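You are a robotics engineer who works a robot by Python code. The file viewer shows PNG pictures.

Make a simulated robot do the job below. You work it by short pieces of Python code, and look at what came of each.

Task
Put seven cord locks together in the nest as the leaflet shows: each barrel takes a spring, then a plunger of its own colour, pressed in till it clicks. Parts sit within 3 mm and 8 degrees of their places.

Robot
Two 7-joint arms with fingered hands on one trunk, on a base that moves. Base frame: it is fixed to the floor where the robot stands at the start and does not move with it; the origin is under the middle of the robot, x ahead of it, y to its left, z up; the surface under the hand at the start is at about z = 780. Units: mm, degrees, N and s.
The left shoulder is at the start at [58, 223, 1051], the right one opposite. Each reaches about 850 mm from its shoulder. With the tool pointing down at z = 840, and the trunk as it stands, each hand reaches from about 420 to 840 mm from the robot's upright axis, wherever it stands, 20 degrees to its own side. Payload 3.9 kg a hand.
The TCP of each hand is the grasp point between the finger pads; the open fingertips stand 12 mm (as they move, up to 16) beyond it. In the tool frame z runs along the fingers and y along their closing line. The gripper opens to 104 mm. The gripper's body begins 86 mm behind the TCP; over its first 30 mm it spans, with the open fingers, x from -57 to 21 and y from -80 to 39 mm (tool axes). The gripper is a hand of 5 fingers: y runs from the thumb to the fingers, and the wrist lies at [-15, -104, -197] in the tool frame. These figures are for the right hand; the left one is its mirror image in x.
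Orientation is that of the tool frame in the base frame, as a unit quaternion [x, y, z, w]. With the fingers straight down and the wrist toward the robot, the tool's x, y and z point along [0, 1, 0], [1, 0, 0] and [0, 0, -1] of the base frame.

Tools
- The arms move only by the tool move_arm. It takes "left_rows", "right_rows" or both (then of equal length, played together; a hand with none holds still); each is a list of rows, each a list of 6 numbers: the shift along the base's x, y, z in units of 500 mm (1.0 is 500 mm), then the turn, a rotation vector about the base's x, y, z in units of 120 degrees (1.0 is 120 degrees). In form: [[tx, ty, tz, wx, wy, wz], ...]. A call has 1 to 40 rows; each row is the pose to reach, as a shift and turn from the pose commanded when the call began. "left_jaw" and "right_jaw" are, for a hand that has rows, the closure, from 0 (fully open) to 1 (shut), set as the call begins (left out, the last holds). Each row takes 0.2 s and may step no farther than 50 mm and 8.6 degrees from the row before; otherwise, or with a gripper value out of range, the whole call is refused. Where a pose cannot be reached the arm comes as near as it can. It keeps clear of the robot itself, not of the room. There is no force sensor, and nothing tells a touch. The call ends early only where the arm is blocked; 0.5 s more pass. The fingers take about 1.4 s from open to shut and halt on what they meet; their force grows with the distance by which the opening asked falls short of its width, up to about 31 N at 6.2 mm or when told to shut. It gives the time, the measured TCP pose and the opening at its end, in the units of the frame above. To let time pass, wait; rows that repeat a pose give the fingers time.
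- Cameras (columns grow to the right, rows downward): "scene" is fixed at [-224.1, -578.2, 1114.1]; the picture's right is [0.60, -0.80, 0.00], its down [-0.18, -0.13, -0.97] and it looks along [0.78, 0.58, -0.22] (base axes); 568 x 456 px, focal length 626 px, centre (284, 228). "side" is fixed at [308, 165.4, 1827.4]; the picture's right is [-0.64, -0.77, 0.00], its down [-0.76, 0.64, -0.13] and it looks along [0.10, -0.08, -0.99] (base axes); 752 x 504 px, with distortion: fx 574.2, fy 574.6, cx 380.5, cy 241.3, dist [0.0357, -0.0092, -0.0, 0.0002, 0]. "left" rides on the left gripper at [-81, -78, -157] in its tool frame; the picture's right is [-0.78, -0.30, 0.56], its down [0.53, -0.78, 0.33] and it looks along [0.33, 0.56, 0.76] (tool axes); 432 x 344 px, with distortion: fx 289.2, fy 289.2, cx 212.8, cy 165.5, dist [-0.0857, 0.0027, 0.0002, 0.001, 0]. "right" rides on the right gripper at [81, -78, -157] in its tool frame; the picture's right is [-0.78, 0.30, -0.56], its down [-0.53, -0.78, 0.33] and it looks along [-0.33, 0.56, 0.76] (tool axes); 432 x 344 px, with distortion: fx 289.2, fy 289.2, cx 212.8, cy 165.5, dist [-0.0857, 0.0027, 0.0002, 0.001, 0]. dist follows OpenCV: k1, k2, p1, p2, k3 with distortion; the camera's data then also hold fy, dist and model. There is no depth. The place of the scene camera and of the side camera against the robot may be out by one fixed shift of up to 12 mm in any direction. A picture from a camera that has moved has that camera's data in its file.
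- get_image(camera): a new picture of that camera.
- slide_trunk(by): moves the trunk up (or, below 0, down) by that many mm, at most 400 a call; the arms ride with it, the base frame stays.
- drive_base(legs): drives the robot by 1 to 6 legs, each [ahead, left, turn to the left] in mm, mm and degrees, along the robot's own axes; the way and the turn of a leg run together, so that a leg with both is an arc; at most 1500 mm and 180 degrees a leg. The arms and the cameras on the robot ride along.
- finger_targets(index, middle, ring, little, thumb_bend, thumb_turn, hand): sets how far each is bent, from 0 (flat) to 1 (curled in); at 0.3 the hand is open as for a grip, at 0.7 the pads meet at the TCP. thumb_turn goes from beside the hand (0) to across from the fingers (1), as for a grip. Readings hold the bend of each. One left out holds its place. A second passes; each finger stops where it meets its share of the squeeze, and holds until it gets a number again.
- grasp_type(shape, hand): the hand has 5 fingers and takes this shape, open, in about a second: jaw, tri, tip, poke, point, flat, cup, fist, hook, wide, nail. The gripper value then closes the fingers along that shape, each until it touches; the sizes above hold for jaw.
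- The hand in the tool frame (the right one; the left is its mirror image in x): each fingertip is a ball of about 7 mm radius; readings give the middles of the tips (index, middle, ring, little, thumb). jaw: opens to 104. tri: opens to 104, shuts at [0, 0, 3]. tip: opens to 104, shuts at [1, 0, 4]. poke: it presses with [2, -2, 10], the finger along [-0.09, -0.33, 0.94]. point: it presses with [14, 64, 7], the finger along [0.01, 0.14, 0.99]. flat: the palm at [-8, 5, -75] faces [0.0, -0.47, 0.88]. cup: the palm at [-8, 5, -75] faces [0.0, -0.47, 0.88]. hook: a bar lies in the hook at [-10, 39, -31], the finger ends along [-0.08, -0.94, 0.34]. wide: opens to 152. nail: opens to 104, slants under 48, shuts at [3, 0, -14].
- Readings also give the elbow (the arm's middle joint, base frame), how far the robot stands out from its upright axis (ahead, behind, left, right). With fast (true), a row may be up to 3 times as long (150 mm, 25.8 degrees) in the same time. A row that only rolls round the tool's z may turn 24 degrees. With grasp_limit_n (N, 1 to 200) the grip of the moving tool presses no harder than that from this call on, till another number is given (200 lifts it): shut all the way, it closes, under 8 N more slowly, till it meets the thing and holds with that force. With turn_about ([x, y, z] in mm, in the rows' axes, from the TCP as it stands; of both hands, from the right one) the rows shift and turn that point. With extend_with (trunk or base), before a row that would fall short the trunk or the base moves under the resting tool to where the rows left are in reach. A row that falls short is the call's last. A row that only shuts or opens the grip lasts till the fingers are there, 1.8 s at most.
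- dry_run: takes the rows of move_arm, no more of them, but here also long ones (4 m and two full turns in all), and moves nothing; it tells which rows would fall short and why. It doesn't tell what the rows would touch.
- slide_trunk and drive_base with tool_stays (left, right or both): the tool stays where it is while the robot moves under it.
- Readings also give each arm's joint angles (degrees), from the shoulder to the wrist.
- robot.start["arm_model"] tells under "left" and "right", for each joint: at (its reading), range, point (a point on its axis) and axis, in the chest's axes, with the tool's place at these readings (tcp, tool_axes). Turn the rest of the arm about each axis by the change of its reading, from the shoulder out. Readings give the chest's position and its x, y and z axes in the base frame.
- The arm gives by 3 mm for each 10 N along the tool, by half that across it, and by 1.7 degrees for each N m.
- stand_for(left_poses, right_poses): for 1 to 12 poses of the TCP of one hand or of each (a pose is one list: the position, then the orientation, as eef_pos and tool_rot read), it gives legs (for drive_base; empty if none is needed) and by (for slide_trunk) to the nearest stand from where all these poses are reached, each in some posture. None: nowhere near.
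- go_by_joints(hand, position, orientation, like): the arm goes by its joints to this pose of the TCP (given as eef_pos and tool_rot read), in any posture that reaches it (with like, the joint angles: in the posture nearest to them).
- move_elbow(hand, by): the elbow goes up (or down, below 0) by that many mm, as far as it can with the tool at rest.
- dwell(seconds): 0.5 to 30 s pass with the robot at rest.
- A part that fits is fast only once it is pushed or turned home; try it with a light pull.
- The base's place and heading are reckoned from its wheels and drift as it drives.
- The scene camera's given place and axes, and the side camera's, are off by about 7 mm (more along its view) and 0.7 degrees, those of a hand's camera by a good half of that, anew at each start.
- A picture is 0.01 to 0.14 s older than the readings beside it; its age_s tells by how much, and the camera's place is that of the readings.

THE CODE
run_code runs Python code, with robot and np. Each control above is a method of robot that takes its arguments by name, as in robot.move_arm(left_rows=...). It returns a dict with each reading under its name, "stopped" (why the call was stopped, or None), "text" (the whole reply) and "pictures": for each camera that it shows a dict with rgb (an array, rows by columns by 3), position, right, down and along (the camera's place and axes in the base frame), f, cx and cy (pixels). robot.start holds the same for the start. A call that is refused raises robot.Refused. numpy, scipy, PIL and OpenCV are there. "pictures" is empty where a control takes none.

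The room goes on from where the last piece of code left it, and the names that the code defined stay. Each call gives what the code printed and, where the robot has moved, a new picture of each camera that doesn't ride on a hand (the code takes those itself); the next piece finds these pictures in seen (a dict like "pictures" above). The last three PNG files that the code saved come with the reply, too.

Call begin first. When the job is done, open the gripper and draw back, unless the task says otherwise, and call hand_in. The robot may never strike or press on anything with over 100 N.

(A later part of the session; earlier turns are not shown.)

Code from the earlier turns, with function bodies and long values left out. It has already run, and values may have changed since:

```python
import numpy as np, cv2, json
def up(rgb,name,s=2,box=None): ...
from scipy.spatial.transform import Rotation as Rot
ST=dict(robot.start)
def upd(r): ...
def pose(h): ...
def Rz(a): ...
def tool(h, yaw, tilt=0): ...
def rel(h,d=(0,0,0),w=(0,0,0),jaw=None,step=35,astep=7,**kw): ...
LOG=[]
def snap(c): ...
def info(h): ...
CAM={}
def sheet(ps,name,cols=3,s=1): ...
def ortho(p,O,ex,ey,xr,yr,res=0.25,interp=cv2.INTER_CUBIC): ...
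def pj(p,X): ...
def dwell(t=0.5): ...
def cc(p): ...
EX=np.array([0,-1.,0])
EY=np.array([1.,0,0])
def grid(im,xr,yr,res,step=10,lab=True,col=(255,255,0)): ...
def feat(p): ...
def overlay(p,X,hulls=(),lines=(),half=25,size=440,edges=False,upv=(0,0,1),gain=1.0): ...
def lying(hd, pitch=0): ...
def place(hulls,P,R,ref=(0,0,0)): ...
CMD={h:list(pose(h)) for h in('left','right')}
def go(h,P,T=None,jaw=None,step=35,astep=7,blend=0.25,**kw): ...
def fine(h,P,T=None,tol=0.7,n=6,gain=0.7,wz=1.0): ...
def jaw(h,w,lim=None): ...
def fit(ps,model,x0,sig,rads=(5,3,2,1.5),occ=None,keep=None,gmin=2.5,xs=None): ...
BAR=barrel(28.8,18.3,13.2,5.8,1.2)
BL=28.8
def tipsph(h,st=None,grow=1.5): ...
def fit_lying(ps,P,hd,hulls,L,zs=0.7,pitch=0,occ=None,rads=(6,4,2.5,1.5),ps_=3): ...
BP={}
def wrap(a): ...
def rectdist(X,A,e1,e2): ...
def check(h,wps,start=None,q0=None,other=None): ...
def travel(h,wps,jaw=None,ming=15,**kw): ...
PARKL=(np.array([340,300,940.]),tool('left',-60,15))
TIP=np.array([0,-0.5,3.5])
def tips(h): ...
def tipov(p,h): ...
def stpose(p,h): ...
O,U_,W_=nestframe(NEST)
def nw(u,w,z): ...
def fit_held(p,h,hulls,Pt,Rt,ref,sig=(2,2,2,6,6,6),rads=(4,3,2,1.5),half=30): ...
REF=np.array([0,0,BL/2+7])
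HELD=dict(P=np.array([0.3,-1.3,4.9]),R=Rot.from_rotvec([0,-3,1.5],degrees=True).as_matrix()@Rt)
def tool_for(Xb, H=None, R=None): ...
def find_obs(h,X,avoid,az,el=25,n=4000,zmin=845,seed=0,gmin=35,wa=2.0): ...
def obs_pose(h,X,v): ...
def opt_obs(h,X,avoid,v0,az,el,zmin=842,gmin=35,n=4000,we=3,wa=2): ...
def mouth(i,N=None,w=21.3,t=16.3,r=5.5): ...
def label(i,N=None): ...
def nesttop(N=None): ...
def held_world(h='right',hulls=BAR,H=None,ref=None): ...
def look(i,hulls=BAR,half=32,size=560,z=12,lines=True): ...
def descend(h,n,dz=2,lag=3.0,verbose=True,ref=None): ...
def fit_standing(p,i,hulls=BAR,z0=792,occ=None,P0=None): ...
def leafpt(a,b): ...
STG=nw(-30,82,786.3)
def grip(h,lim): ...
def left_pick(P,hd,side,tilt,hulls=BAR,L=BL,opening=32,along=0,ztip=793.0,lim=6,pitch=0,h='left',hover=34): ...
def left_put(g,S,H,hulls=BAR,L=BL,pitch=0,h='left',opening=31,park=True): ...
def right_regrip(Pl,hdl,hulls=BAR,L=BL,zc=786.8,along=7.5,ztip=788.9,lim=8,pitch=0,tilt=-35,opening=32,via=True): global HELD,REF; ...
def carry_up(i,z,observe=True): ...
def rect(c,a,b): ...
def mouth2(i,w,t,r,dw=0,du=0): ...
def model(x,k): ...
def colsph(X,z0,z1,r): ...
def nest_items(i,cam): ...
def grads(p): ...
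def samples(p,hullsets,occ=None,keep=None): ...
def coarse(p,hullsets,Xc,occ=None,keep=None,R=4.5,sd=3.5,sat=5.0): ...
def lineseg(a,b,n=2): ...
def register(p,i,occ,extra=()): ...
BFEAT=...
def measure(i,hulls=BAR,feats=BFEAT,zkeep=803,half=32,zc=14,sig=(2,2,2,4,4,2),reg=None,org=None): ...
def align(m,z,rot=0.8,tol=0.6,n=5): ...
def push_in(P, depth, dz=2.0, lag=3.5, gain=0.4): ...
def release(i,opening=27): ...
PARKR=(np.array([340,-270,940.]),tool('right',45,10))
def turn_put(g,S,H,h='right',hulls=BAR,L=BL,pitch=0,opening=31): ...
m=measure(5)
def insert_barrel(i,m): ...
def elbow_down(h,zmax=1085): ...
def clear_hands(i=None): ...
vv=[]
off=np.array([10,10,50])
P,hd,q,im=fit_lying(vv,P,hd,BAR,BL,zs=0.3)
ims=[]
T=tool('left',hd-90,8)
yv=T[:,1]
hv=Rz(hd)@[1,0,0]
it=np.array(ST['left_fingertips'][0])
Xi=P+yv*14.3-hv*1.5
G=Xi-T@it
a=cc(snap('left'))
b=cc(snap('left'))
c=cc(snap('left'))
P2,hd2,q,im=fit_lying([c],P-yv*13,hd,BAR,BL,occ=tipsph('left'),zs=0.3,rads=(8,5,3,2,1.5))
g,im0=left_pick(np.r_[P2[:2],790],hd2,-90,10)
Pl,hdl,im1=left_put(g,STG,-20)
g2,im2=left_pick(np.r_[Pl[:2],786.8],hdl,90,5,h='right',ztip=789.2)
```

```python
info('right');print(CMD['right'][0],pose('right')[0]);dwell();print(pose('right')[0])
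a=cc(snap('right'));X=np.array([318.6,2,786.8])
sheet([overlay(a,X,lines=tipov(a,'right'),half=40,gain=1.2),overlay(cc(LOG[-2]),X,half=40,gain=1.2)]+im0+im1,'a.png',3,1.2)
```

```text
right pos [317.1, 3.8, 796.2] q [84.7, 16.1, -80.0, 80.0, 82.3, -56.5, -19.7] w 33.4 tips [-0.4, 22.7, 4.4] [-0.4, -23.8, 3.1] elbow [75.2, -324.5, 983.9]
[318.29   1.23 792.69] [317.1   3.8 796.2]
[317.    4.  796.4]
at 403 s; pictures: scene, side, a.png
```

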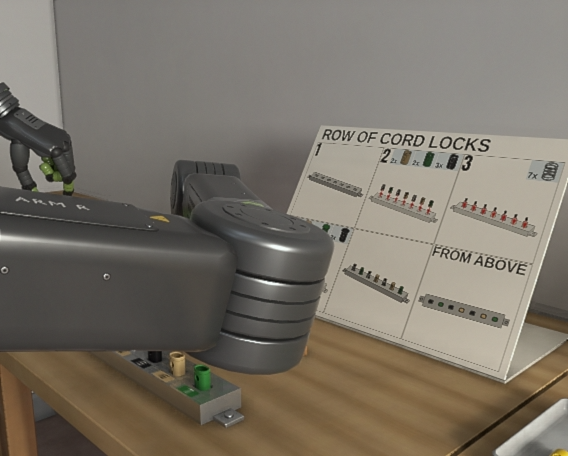

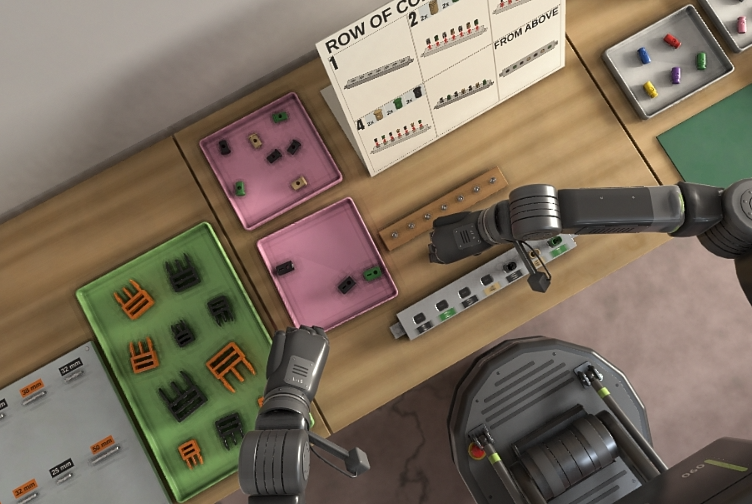

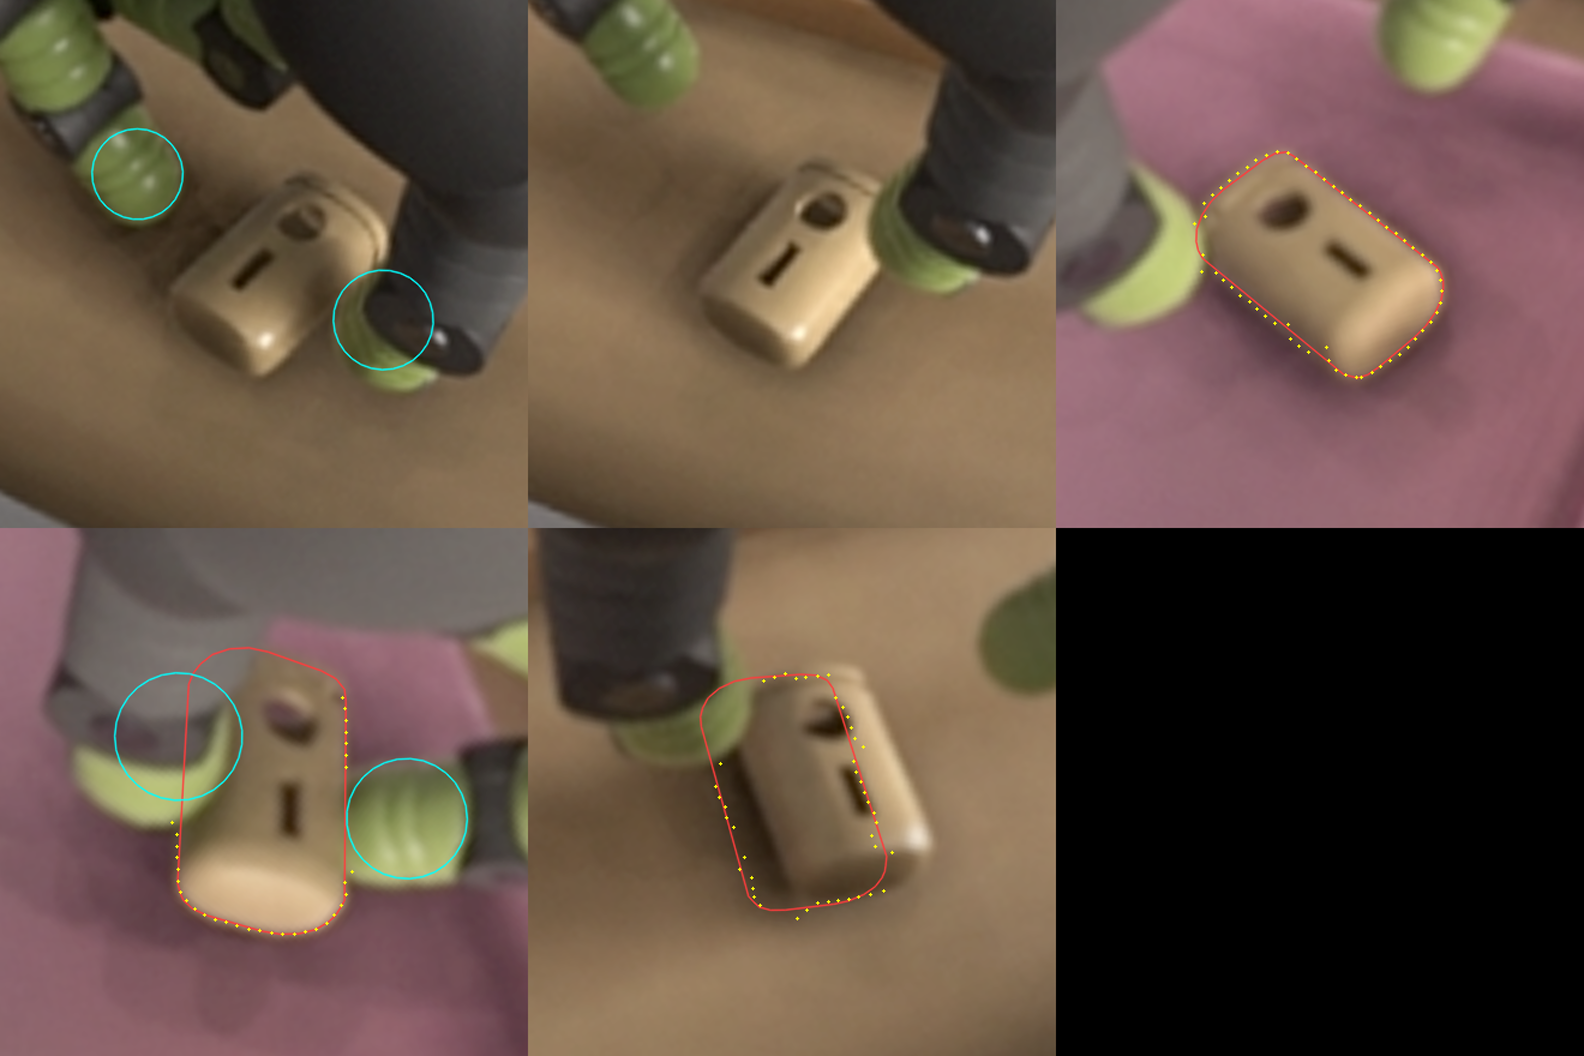

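```python
def fit_lying(ps,P,hd,hulls,L,zs=0.7,pitch=0,occ=None,rads=(3,2,1.5),ps_=3,R=6,feats=None):
    n=len(ps);P=np.array(P,float);feats=(BFEAT if hulls is BAR else PFEAT) if feats is None else feats
    best=None
    p=ps[0];gx,gy=grads(p)
    for dh in(-8,-4,0,4,8):
        sets=[place(hulls,P,lying(hd+dh,pitch),(0,0,L/2))]+[place([f],P,lying(hd+dh,pitch),(0,0,L/2)) for f in feats]
        Q,N=samples(p,sets,occ);u0=pj(p,P)[0];J=np.c_[pj(p,P+[1,0,0])[0]-u0,pj(p,P+[0,1,0])[0]-u0]
        s=np.arange(-R,R+.01,0.4);A,B=np.meshgrid(s,s);D=np.c_[A.ravel(),B.ravel()];pts=(Q[None]+(D@J.T)[:,None]).astype(np.float32)
        gg=np.linalg.norm(cv2.remap(gx,pts[...,0],pts[...,1],cv2.INTER_LINEAR)*N[None,:,:1]+cv2.remap(gy,pts[...,0],pts[...,1],cv2.INTER_LINEAR)*N[None,:,1:],axis=2)
        sc=np.tanh(gg/6).mean(1)*np.exp(-0.1*(D**2).sum(1)/25-0.03*(dh/8)**2)
        if best is None or sc.max()>best[0]:best=(sc.max(),D[sc.argmax()],dh)
    sets=[(k,H) for k in range(n) for H in [hulls]+[[f] for f in feats]];pp=[dict(ps[k],F=feat(ps[k])) for k,_ in sets]
    def model(x,j):
        k,H=sets[j];return place(H,x[:3]+(x[5+3*k:8+3*k] if n>1 else 0),lying(x[3],x[4]),(0,0,L/2))
    x0=np.r_[P,hd,pitch,np.zeros(3*n if n>1 else 0)];xs=x0.copy();xs[:2]+=best[1];xs[3]+=best[2]
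    x,q=fit(pp,model,x0,[ps_,ps_,zs,6,0.5]+[0.5]*(3*n if n>1 else 0),(2,1.5) if n==1 else (3,2,1.5),occ,xs=xs,gmin=1.8)
    m=len(feats)+1
    return x[:3],x[3],q,[overlay(pp[k*m],x[:3],sum([model(x,k*m+j) for j in range(m)],[]),edges=True,half=35,upv=(0.3,0,1),gain=1.3) for k in range(n)]
P2,hd2,q,im=fit_lying([a],[318.6,0.6,786.8],-21,BAR,BL,occ=tipsph('right'),zs=0.3);print(P2,hd2,q['n'],q['med'])
def to_level(h,G,n=3):
    # final approach in z without pressing on
    rel(h,[0,0,G[2]-CMD[h][0][2]],step=3)
    for k in range(n):
        e=G-pose(h)[0]
        if e[2]>-1.3:break
        z=pose(h)[0][2];rel(h,[0.5*e[0],0.5*e[1],max(-2,0.7*e[2])])
        if z-pose(h)[0][2]<0.3 and pose(h)[0][2]-CMD[h][0][2]>4:break
    if pose(h)[0][2]-CMD[h][0][2]>2.5 and pose(h)[0][2]-G[2]>1.3: rel(h,[0,0,pose(h)[0][2]-CMD[h][0][2]-2])
    print('at',pose(h)[0]-G,tips(h)[:,2],'lag %.1f'%(pose(h)[0][2]-CMD[h][0][2]))
    if pose(h)[0][2]-G[2]>3: raise RuntimeError('held up')
T=CMD['right'][1];G=np.r_[P2[:2],789.2]-T@TIP
to_level('right',G)
sheet(im,'a.png',1)
```

```text
[317.33  -0.26 786.91] -21.979361933839947 74 0.27
at [1.07 0.39 1.21] [789.5  790.89] lag 3.2
at 404 s; pictures: scene, side, a.png
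```

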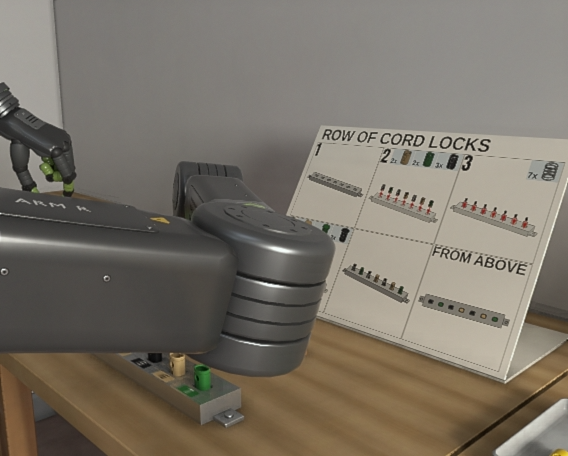

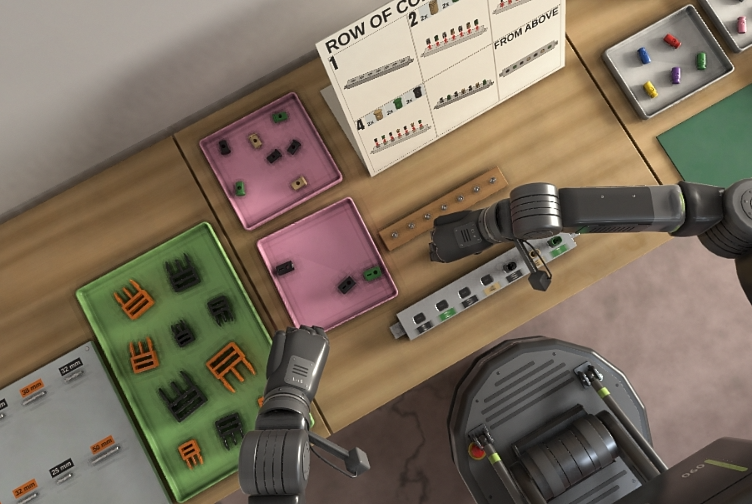

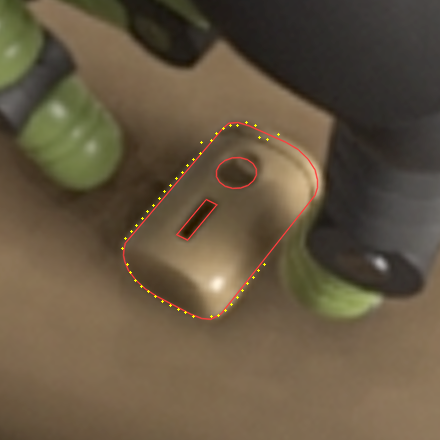

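```python
def resync(h,k=0.6):
    CMD[h][0]=CMD[h][0]+k*(pose(h)[0]-CMD[h][0])
def left_pick(P,hd,side,tilt,hulls=BAR,L=BL,opening=32,along=0,ztip=793.0,lim=6,pitch=0,h='left',hover=34,zs=0.4,lateral=0):
    T=tool(h,wrap(hd+side),tilt);off=-T[:,0]*(1 if h=='right' else -1)*12;off[2]=0
    travel(h,[(P+off+[0,0,95],T),(P+off+[0,0,hover],T)],jaw=1-opening/104);dwell()
    a=cc(snap(h));P2,hd2,q,ims=fit_lying([a],P,hd,hulls,L,occ=tipsph(h),zs=zs,pitch=pitch);print('seen',P2,round(hd2,1),q['n'],q['med'])
    if q['n']<25 or np.linalg.norm(P2-P)>7.5 or abs(hd2-hd)>12: sheet(ims,'a.png',1);raise RuntimeError('fit doubtful')
    T=tool(h,wrap(hd2+side),tilt);G=P2+Rz(hd2)@[along,0,0]+T[:,1]*lateral;G[2]=ztip;G=G-T@TIP
    go(h,G+[0,0,13],T,step=12);fine(h,G+[0,0,13],T,1.0,3);resync(h)
    to_level(h,G)
    return close_lift(h,P2,hd2,side,tilt,hulls,L,lim,pitch,ims)
def close_lift(h,P2,hd2,side,tilt,hulls=BAR,L=BL,lim=6,pitch=0,ims=()):
    grip(h,lim);P_,T_=pose(h);w0=ST[h+'_width'];Pt=T_.T@(P2-P_);Pt[1]=-1.2
    rel(h,[0,0,11],step=4);dwell();b=cc(snap(h))
    o=fit_held(b,h,hulls,Pt,T_.T@lying(hd2,pitch),np.array([0,0,L/2]),sig=(1.5,1.5,1.5,5,5,5));print('held',w0,ST[h+'_width'],o[0],o[2],o[3]['n'],o[3]['med'])
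    if ST[h+'_width']<7: sheet(list(ims)+[o[4]],'a.png',2);raise RuntimeError('empty?')
    return dict(P=Pt,hd=hd2,side=side,tilt=tilt),list(ims)+[o[4]]
def set_down(h,Pd,Td,S,H,hulls,L,pitch,opening):
    fine(h,Pd+[0,0,12],Td,1.5,2);resync(h)
    rel(h,[0,0,Pd[2]-0.4-CMD[h][0][2]],step=3)
    if pose(h)[0][2]-Pd[2]>1.8: rel(h,[0,0,-1.5])
    print('put',pose(h)[0]-Pd,ST[h+'_width']);S=S+np.r_[(pose(h)[0]-Pd)[:2],0]
    jaw(h,opening);dwell();rel(h,[0,0,20],step=7);off=-Td[:,0]*(1 if h=='right' else -1)*12;off[2]=8;rel(h,off);dwell()
    a=cc(snap(h));Pl,hdl,q,ims=fit_lying([a],S,H,hulls,L,occ=tipsph(h),zs=0.4,pitch=pitch);print('lies',Pl,round(hdl,1),q['n'],q['med'])
    return Pl,hdl,ims
def left_put(g,S,H,hulls=BAR,L=BL,pitch=0,h='left',opening=31,park=True):
    Td=tool(h,wrap(H+g['side']),g['tilt']);Pd=S-Td@g['P']
    P_,T_=CMD[h];mid=(P_+Pd)/2;mid[2]=870;w=Rot.from_matrix(Td@T_.T).as_rotvec();Tm=Rot.from_rotvec(w/2).as_matrix()@T_
    up_=P_.copy();up_[2]=850
    travel(h,[(up_,T_),(mid,Tm),(Pd+[0,0,62],Td),(Pd+[0,0,12],Td)],step=25,astep=6)
    Pl,hdl,ims=set_down(h,Pd,Td,S,H,hulls,L,pitch,opening)
    if park: travel(h,[(CMD[h][0]+[0,0,55],CMD[h][1]),PARKL if h=='left' else PARKR])
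    return Pl,hdl,ims
def turn_put(g,S,H,h='right',hulls=BAR,L=BL,pitch=0,opening=31):
    Td=tool(h,wrap(H+g['side']),g['tilt']);Pd=S-Td@g['P']
    travel(h,[(CMD[h][0]+[0,0,22],CMD[h][1]),(Pd+[0,0,32],Td),(Pd+[0,0,12],Td)],step=25,astep=6)
    Pl,hdl,ims=set_down(h,Pd,Td,S,H,hulls,L,pitch,opening)
    rel(h,[0,0,25]);return Pl,hdl,ims
def right_regrip(Pl,hdl,hulls=BAR,L=BL,zc=786.8,along=7.5,ztip=788.9,lim=8,pitch=0,tilt=-35,opening=32,via=True):
    global HELD,REF
    h='right';TP=tool(h,hdl+90,tilt);hv=Rz(hdl)@[1,0,0];Pl=np.r_[Pl[:2],zc]
    wps=([(Pl+[0,-70,115],tool(h,hdl+100,-10))] if via else [])+[(Pl+hv*30+[0,0,60],TP),(Pl+hv*30+[0,0,28],TP)]
    travel(h,wps,jaw=1-opening/104);dwell()
    b=cc(snap(h));Pr,hdr,q,ims=fit_lying([b],Pl,hdl,hulls,L,occ=tipsph(h),zs=0.3,pitch=pitch,ps_=2);print('seen',Pr,round(hdr,1),q['n'],q['med'])
    if q['n']<20 or np.linalg.norm(Pr-Pl)>6 or abs(hdr-hdl)>7: sheet(ims,'a.png',1);raise RuntimeError('fit doubtful')
    hv=Rz(hdr)@[1,0,0];TP=tool(h,hdr+90,tilt);G=Pr+hv*along;G[2]=ztip;G=G-TP@TIP
    go(h,G+[0,0,10],TP,step=12);fine(h,G+[0,0,10],TP,0.9,4);resync(h)
    to_level(h,G)
    grip(h,lim);P_,T_=pose(h);w0=ST[h+'_width']
    REF=np.array([0,0,L/2+along]);Rl=lying(hdr,pitch);Pt=T_.T@(Pr+Rl[:,2]*along-P_);Pt[1]=-1.2;Rt=T_.T@Rl
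    rel(h,[0,0,12],step=4);dwell();b=cc(snap(h))
    o=fit_held(b,h,hulls,Pt,Rt,REF,sig=(1.5,1,1.2,3,3,2));print('held',w0,ST[h+'_width'],o[0],o[2],o[3]['n'],o[3]['med'])
    if ST[h+'_width']<7: sheet(ims+[o[4]],'a.png',2);raise RuntimeError('empty?')
    HELD=dict(P=o[0],R=o[1]);return ims+[o[4]]
resync('right',0.8)
g2,im2=close_lift('right',P2,hd2,90,5)
Pl,hdl,im3=turn_put(g2,np.r_[STG[:2],786.8],-95)
im4=right_regrip(Pl,hdl,via=False)
sheet(im2+im3+im4,'a.png',4,0.9)
carry_up(4,9);m=measure(4);sheet(m['ims'],'b.png',2,1.2)
```

```text
held 15.6 15.5 [ 0.67 -2.19  6.91] [-0.03  1.28 -2.36] 26 0.11
put [-2.51  2.33 -0.79] 0.1
lies [320.65  13.79 786.79] -95.5 6 0.25
seen [321.69  13.34 786.81] -91.6 8 0.21
Traceback (most recent call last):
  File "code57", line 59, in <module>
    im4=right_regrip(Pl,hdl,via=False)
  File "code57", line 46, in right_regrip
    if q['n']<20 or np.linalg.norm(Pr-Pl)>6 or abs(hdr-hdl)>7: sheet(ims,'a.png',1);raise RuntimeError('fit doubtful')
                                                                                    ^^^^^^^^^^^^^^^^^^^^^^^^^^^^^^^^^^
RuntimeError: fit doubtful
at 421 s; pictures: scene, side, a.png
```

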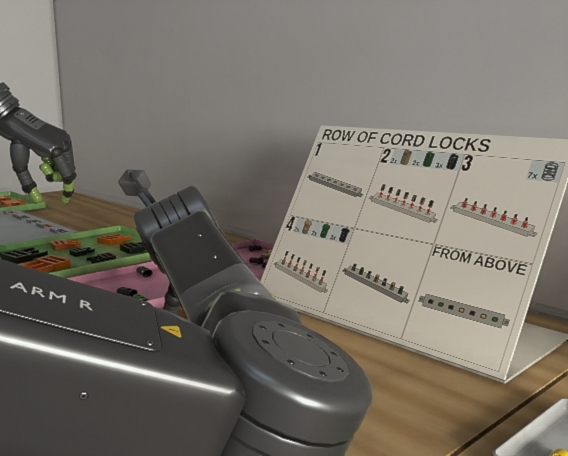

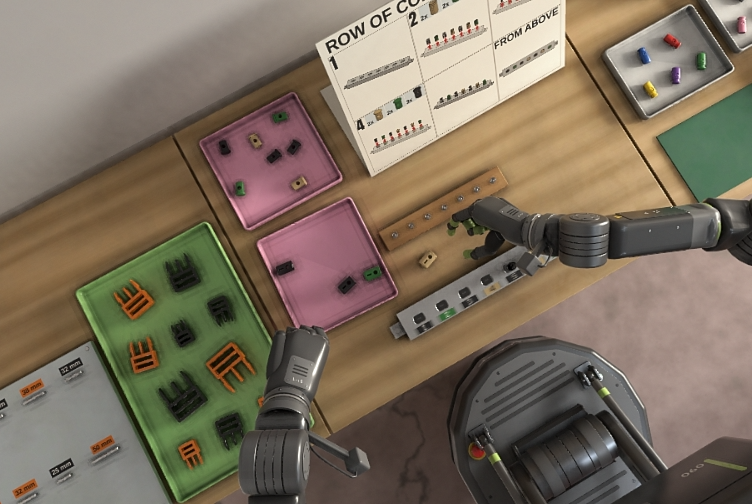

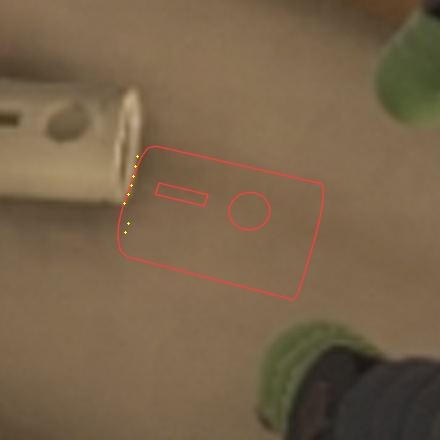

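```python
info('right')
b=cc(LOG[-1])
up(grid(ortho(b,[330,40,790],EX,EY,(-50,50),(-50,50),0.15),(-50,50),(-50,50),0.15),'b.png',1)
P2,hd2,q,im=fit_lying([b],[334,44,786.8],-78,BAR,BL,occ=tipsph('right'),zs=0.3,R=8);print(P2,hd2,q['n'],q['med'])
sheet(im2+im,'a.png',2,1.2)
```

```text
right pos [315.4, -13.6, 815.6] q [72.0, 27.2, -70.8, 101.4, 43.3, -56.6, 81.1] w 32.2 tips [-0.7, 22.4, 4.9] [0.0, -23.9, 3.0] elbow [21.9, -372.9, 924.7]
[329.06  45.61 786.87] -81.84845944721886 82 0.2
at 421 s; pictures: b.png, a.png
```

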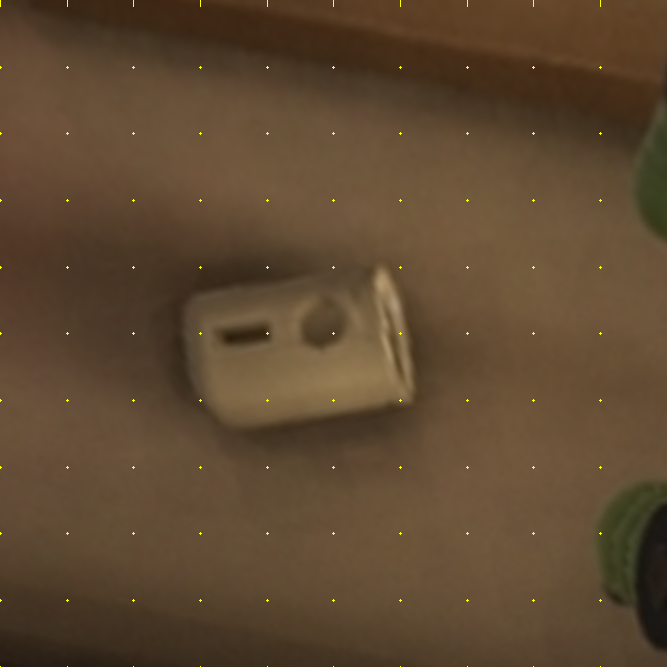

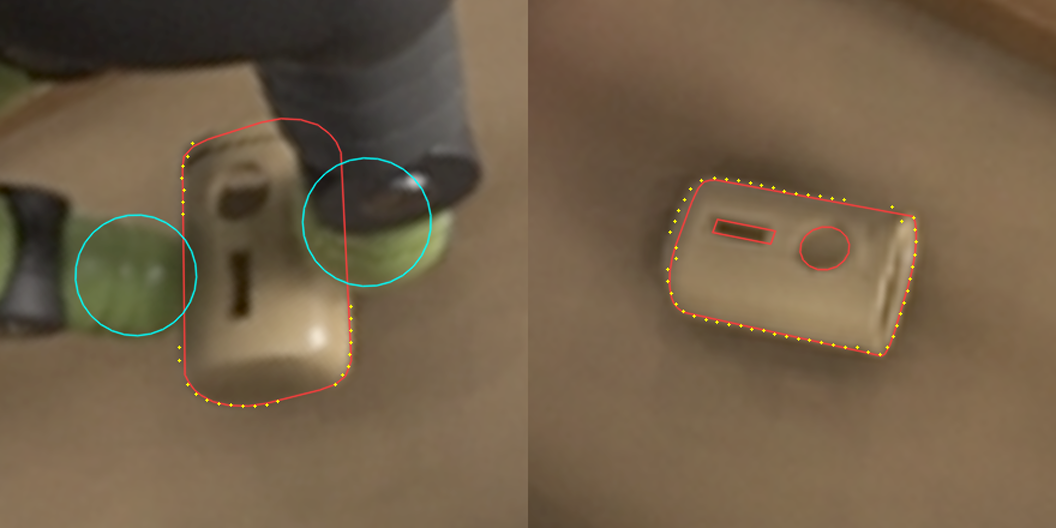

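```python
rel('right',[0,0,30]);upd(robot.move_elbow(hand='right',by=50));CMD['right']=list(pose('right'));info('right')
im4=right_regrip(P2,hd2,via=False,tilt=-32,ztip=788.5)
dwell(2);print(ST['right_width'])
sheet(im4,'a.png',2,1)
carry_up(4,9);m=measure(4);sheet(m['ims'],'b.png',2,1.2);info('right')
```

```text
right pos [315.8, -14.9, 846.1] q [85.1, 29.3, -82.3, 102.4, 49.1, -52.3, 89.0] w 32.2 tips [-0.7, 22.4, 4.9] [0.0, -23.9, 3.0] elbow [37.8, -387.6, 985.0]
seen [327.04  44.75 786.91] -81.9 88 0.27
at [ 0.64 -0.26  0.33] [787.29 789.24] lag 0.3
held 13.9 13.9 [-2.46 -2.5   5.55] [ 0.71 -1.   -0.45] 30 0.11
13.9
right shift [ 0.64 -1.26 -0.18] 186 0.27 | left shift [ 1.71 -0.25  0.29] 59 0.22 | 
 bottom u -0.9 w -3.3 z 8.1; turn needed about u 1.5 w -2.0 z -3.2; dz 0.4 118 0.2
right pos [226.5, -6.4, 833.3] q [98.2, 25.7, -111.1, 128.6, 5.8, -59.3, 26.4] w 12.8 tips [1.5, 12.4, 3.8] [0.4, -16.9, 3.8] elbow [59.1, -375.4, 1041.3]
at 445 s; pictures: scene, side, a.png, b.png
```

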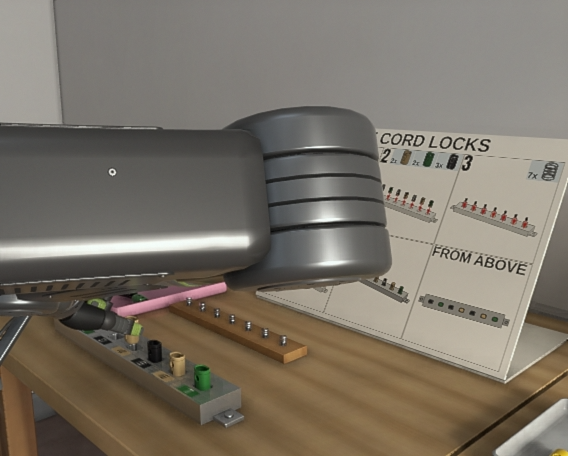

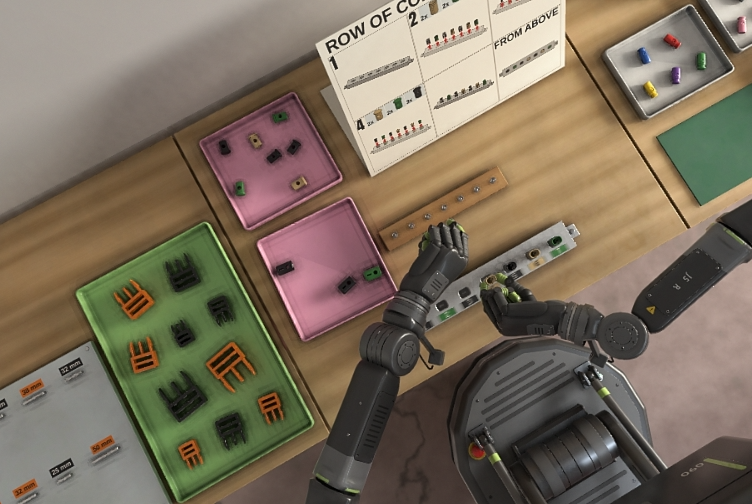

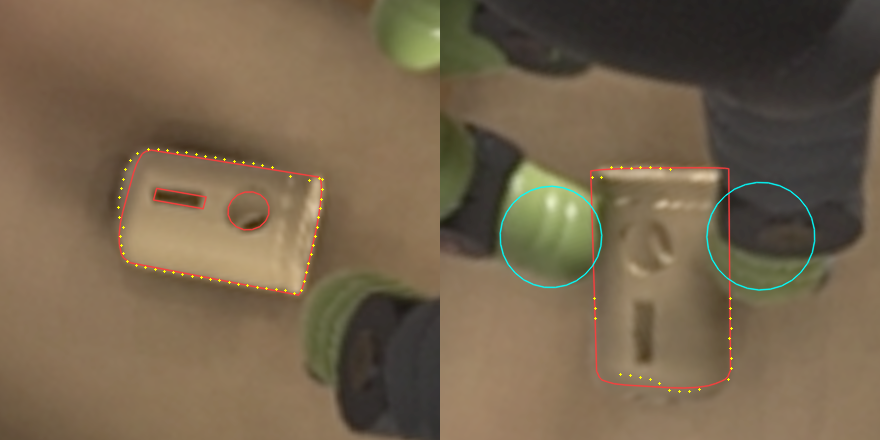

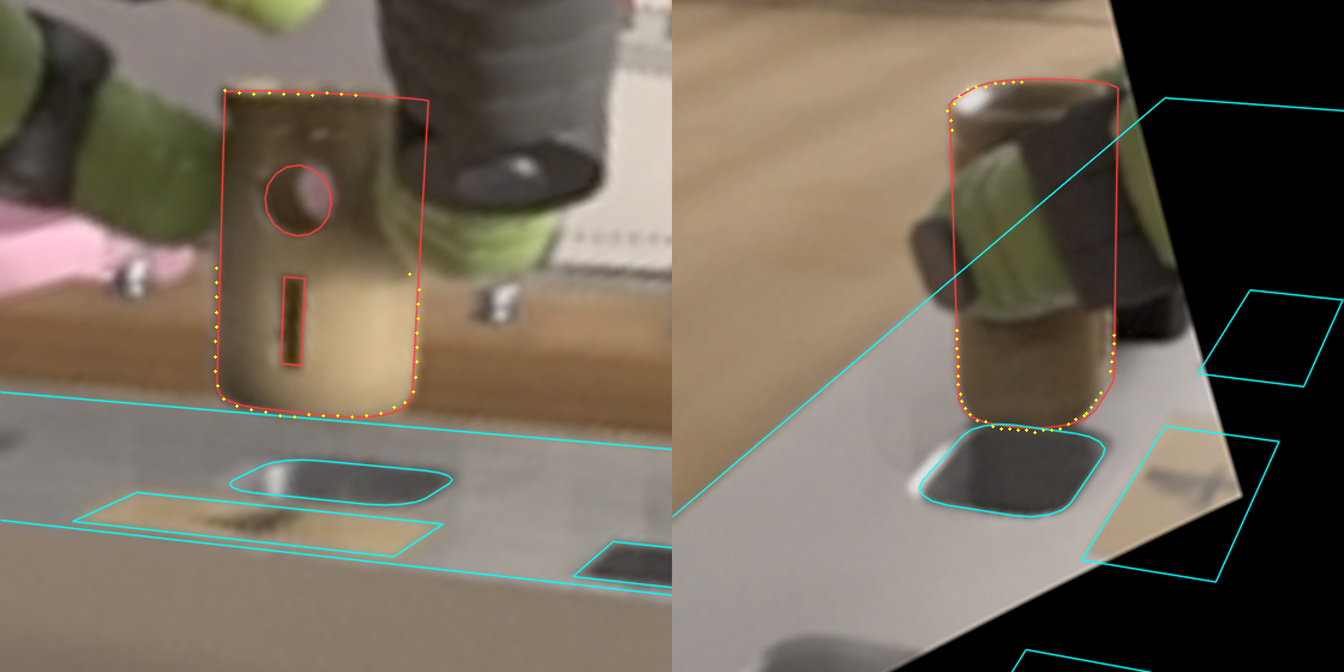

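```python
ims=insert_barrel(4,m);ims+=release(4)
sheet(ims,'a.png',3,0.9)
clear_hands()
BP[6][0][2]=790
g,im0=left_pick(*BP[6],90,8,ztip=792.3);dwell(2);print(ST['left_width'])
sheet(im0,'b.png',2,1.1)
```

```text
right shift [ 0.35 -0.92 -0.12] 221 0.2 | left shift [ 1.64 -0.32  0.15] 47 0.19 | 
 bottom u -0.0 w -0.5 z 3.5; turn needed about u 0.7 w -0.9 z -1.4; dz 0.5 111 0.19
(-1.2 -1.3 -0.2|0.5) (0.1 0.1 -4.7|-2.0) (0.6 -1.0 -5.1|-0.4) (0.8 0.3 -8.1|-1.4) (-0.9 0.4 -9.8|-1.1) (0.9 -0.4 -11.0|-0.3) (1.5 -0.2 -13.7|-1.2) 
depth 10.169712564056226
stands [ -0.09  -0.5  -10.28] 36 0.11
stands [  0.45  -2.71 -10.43] 51 0.19
seen [385.13 186.6  789.78] -86.3 90 0.21
at [-0.46  0.46  0.13] [791.91 792.67] lag 0.1
held 17.2 17.2 [-1.96 -2.2   7.15] [ 0.42 -3.84 -5.  ] 29 0.24
17.2
at 476 s; pictures: scene, side, a.png, b.png
```

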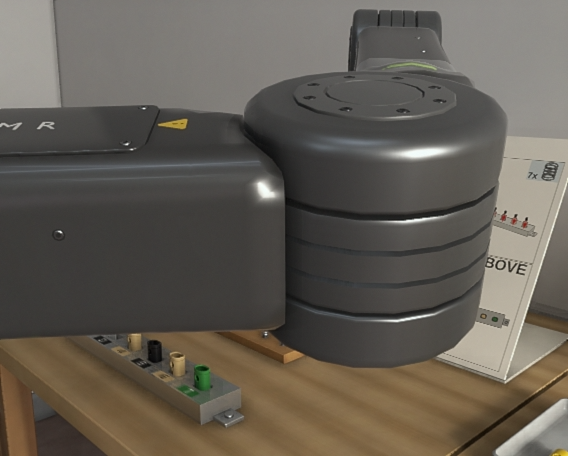

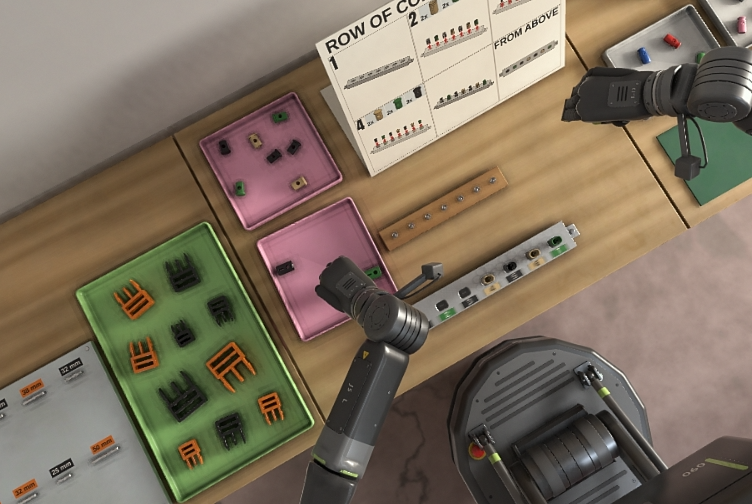

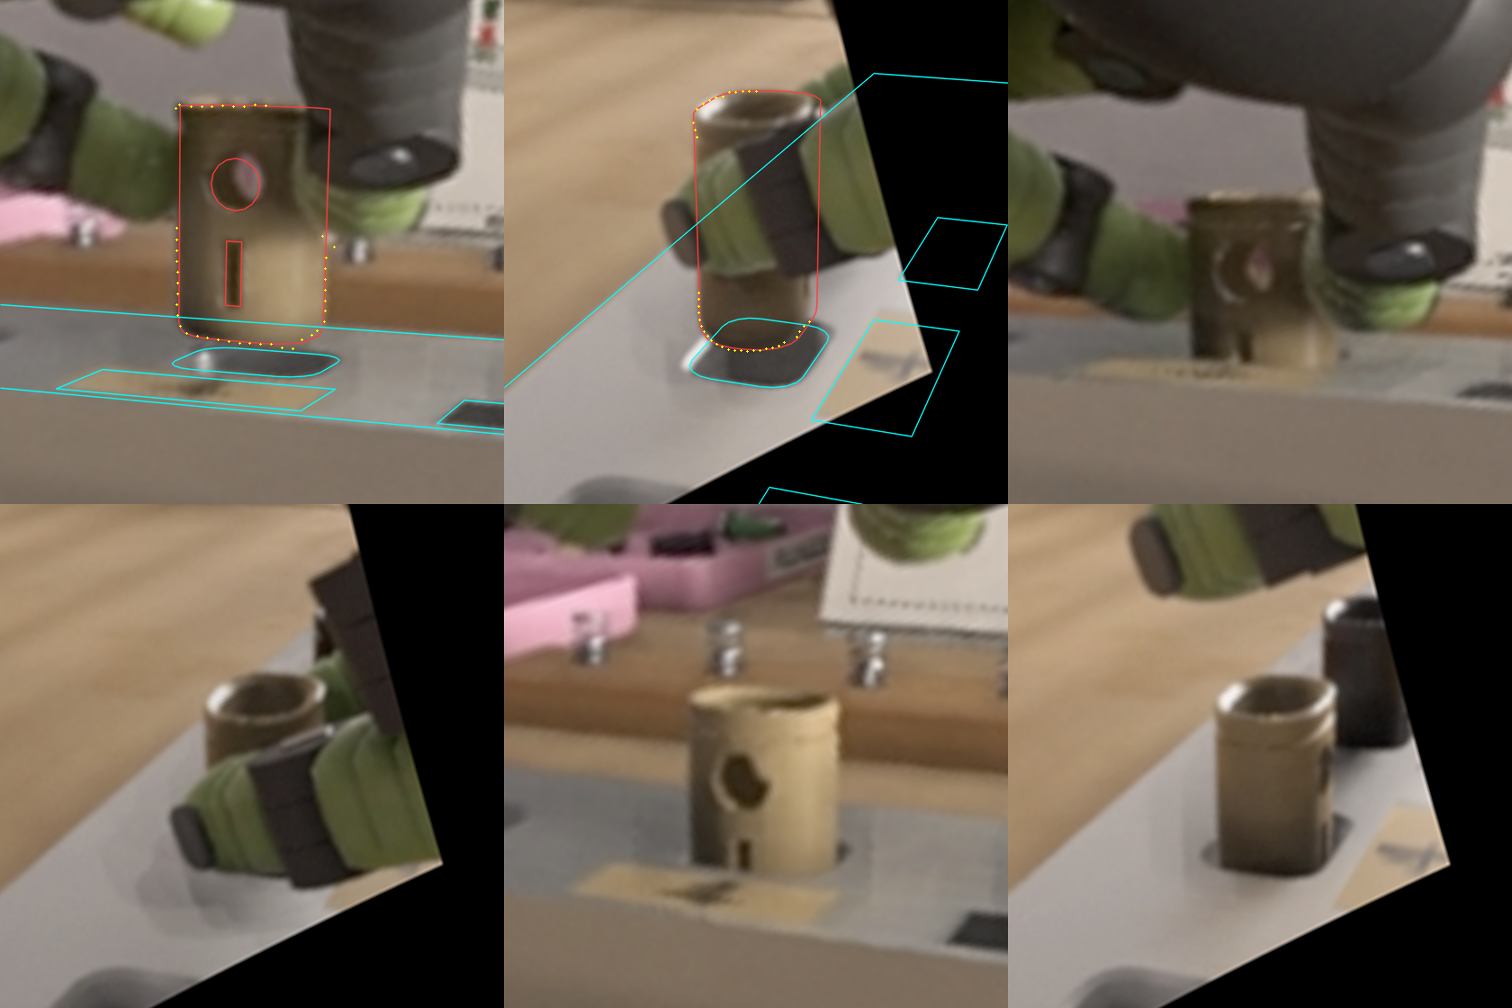

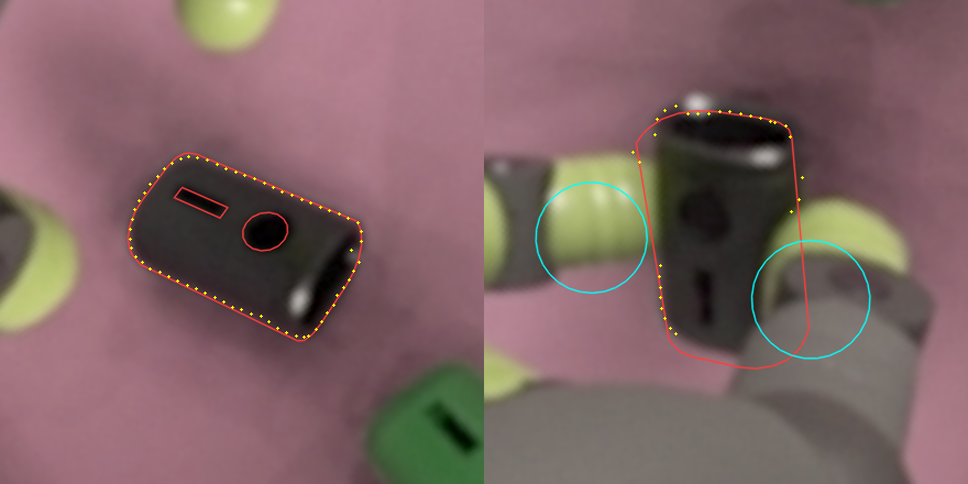

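```python
Pl,hdl,im1=left_put(g,STG,-95)
im2=right_regrip(Pl,hdl,ztip=788.5);dwell(1);print(ST['right_width'])
sheet(im1+im2,'a.png',3,1)
carry_up(3,9);m=measure(3);sheet(m['ims'],'b.png',2,1.2);info('right')
for h in('right','left'):
    A=[]
    for p in LOG:
        if p['cam']==h:
            P_,R_=stpose(p,h);C=R_.T@np.array([p['right'],p['down'],p['along']]).T
            A.append(np.r_[R_.T@(p['position']-P_),Rot.from_matrix(C@CAM[h][1].T).as_rotvec(degrees=True),C.T@R_.T@(P_-p['position'])])
    A=np.array(A);print(h,np.median(A,0),A.std(0));print(A[-8:])
```

```text
put [0.44 1.07 0.68] 15.2
lies [319.6    4.73 785.93] -96.1 93 0.22
seen [319.81   8.15 786.76] -95.8 87 0.18
at [-0.26 -1.24  1.23] [788.89 790.75] lag 1.2
held 16.3 16.0 [-1.04 -0.51  6.69] [0.06 1.52 0.81] 42 0.11
15.9
right shift [ 0.76 -1.02 -0.19] 181 0.26 | left shift [1.41 0.72 0.14] 70 0.34 | 
 bottom u -2.4 w -0.7 z 8.6; turn needed about u -3.3 w -3.1 z -5.1; dz 0.6 109 0.2
right pos [236.6, 37.3, 833.4] q [96.6, 17.0, -108.5, 122.5, 9.6, -62.0, 24.5] w 15.9 tips [-0.2, 15.0, 3.9] [1.0, -15.3, 2.2] elbow [82.2, -330.1, 1036.6]
right [  82.    -78.18 -157.36   -0.03   -0.01   -0.05   -0.98   35.43  190.6 ] [0.93 1.01 0.97 0.09 0.07 0.08 0.98 1.09 0.8 ]
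[[  81.36  -78.89 -157.36    0.06   -0.13   -0.16   -1.25   34.41  190.84]
 [  81.85  -77.52 -158.7     0.12    0.08   -0.22   -1.29   36.32  191.25]
 [  81.93  -78.29 -157.6    -0.16   -0.15   -0.14   -1.53   35.74  190.8 ]
 [  82.27  -76.61 -158.41    0.05   -0.09   -0.13   -1.7    37.02  190.68]
 [  81.47  -77.26 -157.96    0.05    0.03   -0.01   -1.63   35.81  190.44]
 [  82.9   -79.11 -157.31    0.02   -0.04   -0.02    0.18   34.97  191.45]
 [  81.49  -78.47 -157.29    0.03   -0.     -0.05   -0.96   34.77  190.61]
 [  82.15  -77.1  -158.19   -0.1    -0.11    0.12   -1.99   36.4   190.76]]
left [ -82.5   -77.25 -157.03    0.02   -0.08   -0.04    0.09   36.18  190.43] [0.97 1.28 1.06 0.07 0.09 0.08 0.85 1.21 1.18]
[[ -84.24  -76.82 -157.6    -0.02   -0.05   -0.05   -0.29   37.74  190.82]
 [ -84.22  -76.9  -157.64   -0.03   -0.05   -0.06   -0.26   37.69  190.9 ]
 [ -83.94  -76.55 -157.88    0.08   -0.14   -0.04   -0.26   37.75  190.82]
 [ -83.94  -76.55 -157.88    0.07   -0.15   -0.05   -0.28   37.77  190.8 ]
 [ -82.89  -79.14 -157.34   -0.03    0.02   -0.03    0.13   35.13  191.45]
 [ -83.91  -79.16 -154.36   -0.03   -0.07   -0.1    -2.56   34.61  189.55]
 [ -83.52  -78.3  -157.11   -0.03   -0.17    0.04   -0.84   36.34  190.97]
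 [ -82.59  -77.16 -158.49   -0.01   -0.01    0.09    1.41   37.07  191.09]]
at 511 s; pictures: scene, side, a.png, b.png
```

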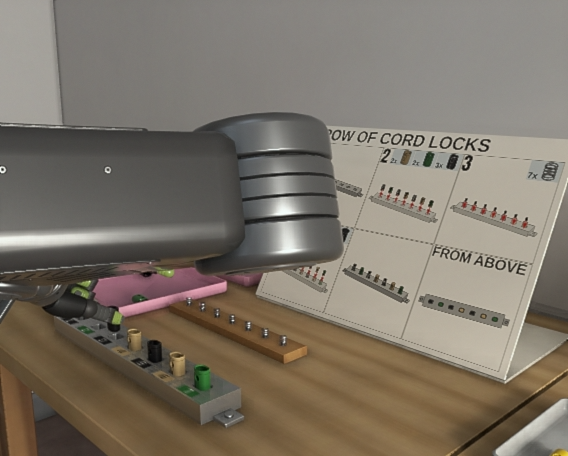

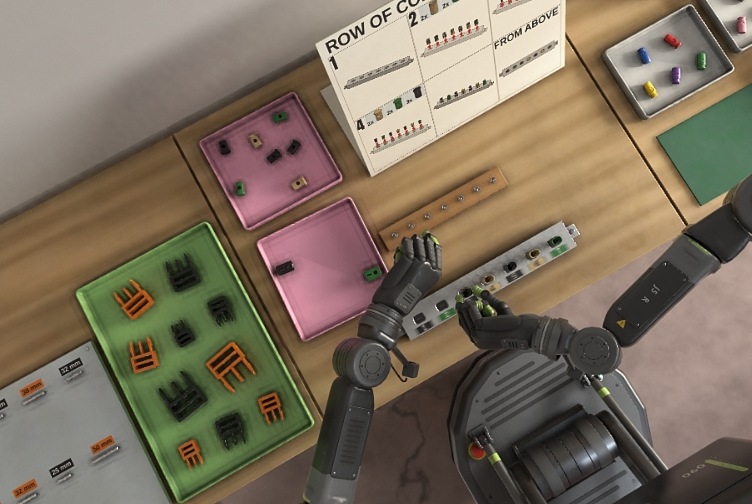

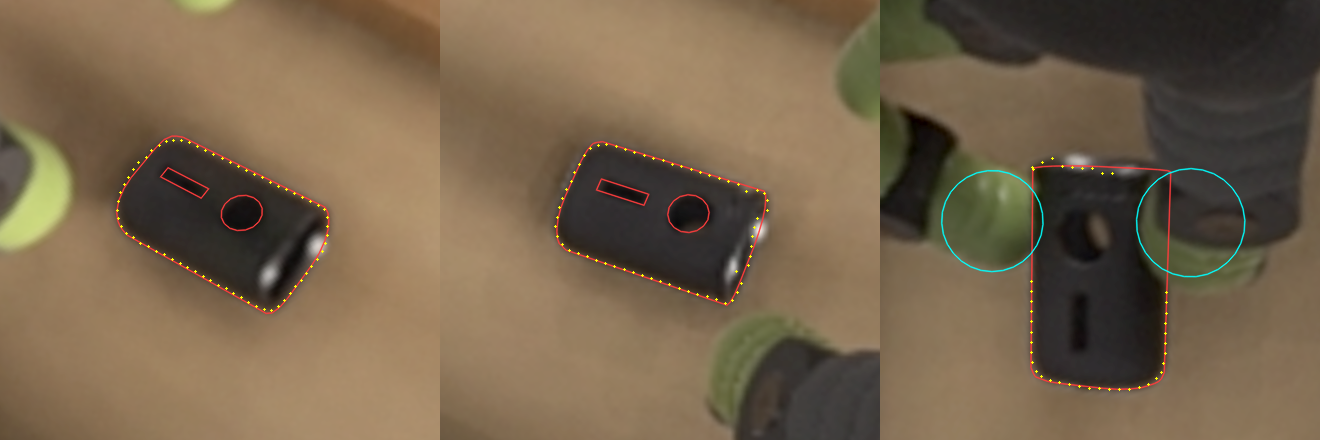

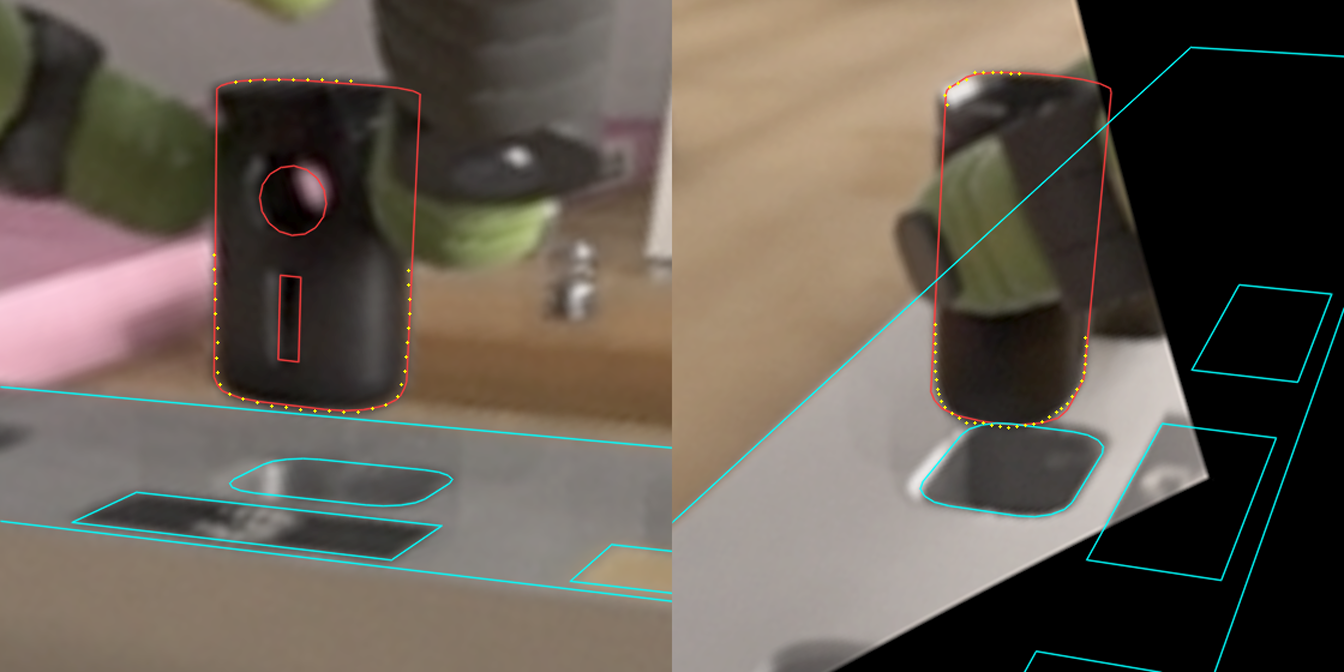

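```python
CAMM={}
for h in('right','left'):
    A=[];B=[]
    for p in LOG:
        if p['cam']==h:
            P_,R_=stpose(p,h);A.append(R_.T@(p['position']-P_));B.append(R_.T@np.array([p['right'],p['down'],p['along']]).T)
    u,_,vt=np.linalg.svd(np.mean(B,0));CAMM[h]=(np.mean(A,0),u@vt)
def campose(p):
    p=LOG[p['id']];c,C=CAMM[p['cam']];M=np.array([p['right'],p['down'],p['along']]).T;u,_,vt=np.linalg.svd(M);T=u@vt@C.T
    return p['position']-T@c,T
import io,contextlib
def quiet(f,*a,**k):
    with contextlib.redirect_stdout(io.StringIO()): return f(*a,**k)
uw=lambda d:np.array([d@U_,d@W_,d[2]]).round(1)
c0=CMD['right'][0].copy();m0=quiet(measure,3);p0=campose(m0['ps'][0])[0];r0=pose('right')[0]
for d in[(.5,0,0),(.5,0,0),(.5,0,0),(.5,0,0),(-.5,0,0),(-.5,0,0),(0,.5,0),(0,.5,0),(0,.5,0),(0,-.5,0),(0,-.5,0),(0,0,-1),(0,0,-1),(0,0,-2),(0,0,4)]:
    rel('right',U_*d[0]+W_*d[1]+[0,0,d[2]]);dwell();m=quiet(measure,3)
    print('cmd',uw(CMD['right'][0]-c0),'seen',uw(m['d']-m0['d']),'cam',uw(campose(m['ps'][0])[0]-p0),'read',uw(pose('right')[0]-r0))
```

```text
cmd [ 0.5  0.  -0. ] seen [ 0.6 -0.5  0.8] cam [ 0.5 -1.1  0. ] read [-0.  -0.8  0.7]
cmd [ 1.  0. -0.] seen [ 0.6 -0.5  0.7] cam [ 0.4 -1.3 -0. ] read [-0.1 -0.9  0.7]
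cmd [ 1.5  0.  -0. ] seen [ 1.6 -1.1  1.9] cam [ 1.2 -1.7  1.5] read [ 0.2 -0.5  2.7]
cmd [ 2.  0. -0.] seen [ 2.8 -2.   1.9] cam [ 2.3 -1.8  1.1] read [ 2.1 -2.4  2.3]
cmd [ 1.5  0.  -0. ] seen [ 1.8 -1.1  1.5] cam [0.4 0.4 2.4] read [ 1.1 -0.5  1.6]
cmd [ 1.  0. -0.] seen [ 1.5 -0.5  1.3] cam [0.4 0.5 2.4] read [ 1.1 -0.5  1.6]
cmd [ 1.   0.5 -0. ] seen [ 0.8 -1.3  0.8] cam [0.5 0.5 2.4] read [ 1.1 -0.5  1.6]
cmd [ 1.  1. -0.] seen [0.9 0.2 0.9] cam [0.8 0.7 1. ] read [0.5 0.8 2.1]
cmd [ 1.   1.5 -0. ] seen [1.  0.  1.5] cam [0.5 1.  0.8] read [-1.4  1.4  2. ]
cmd [ 1.  1. -0.] seen [0.8 0.  1.5] cam [0.5 0.9 0.8] read [-1.4  1.4  2. ]
cmd [ 1.   0.5 -0. ] seen [0.9 0.  1.5] cam [0.5 1.  0.8] read [-1.3  1.4  2. ]
cmd [ 1.   0.5 -1. ] seen [ 0.3 -0.5  0.3] cam [-1.1 -1.8 -0.2] read [-0.7 -1.   0.6]
cmd [ 1.   0.5 -2. ] seen [ 0.4 -0.5  0.3] cam [-1.1 -1.8 -0.1] read [-0.7 -1.   0.7]
cmd [ 1.   0.5 -4. ] seen [ 0.1 -0.5 -3.1] cam [-0.4  0.9 -4.1] read [-0.4 -0.3 -3.3]
cmd [ 1.   0.5 -0. ] seen [ 0.3 -0.7  1.1] cam [-0.3 -1.4  1.1] read [-2.  -1.2  1.3]
at 525 s; pictures: scene, side
```

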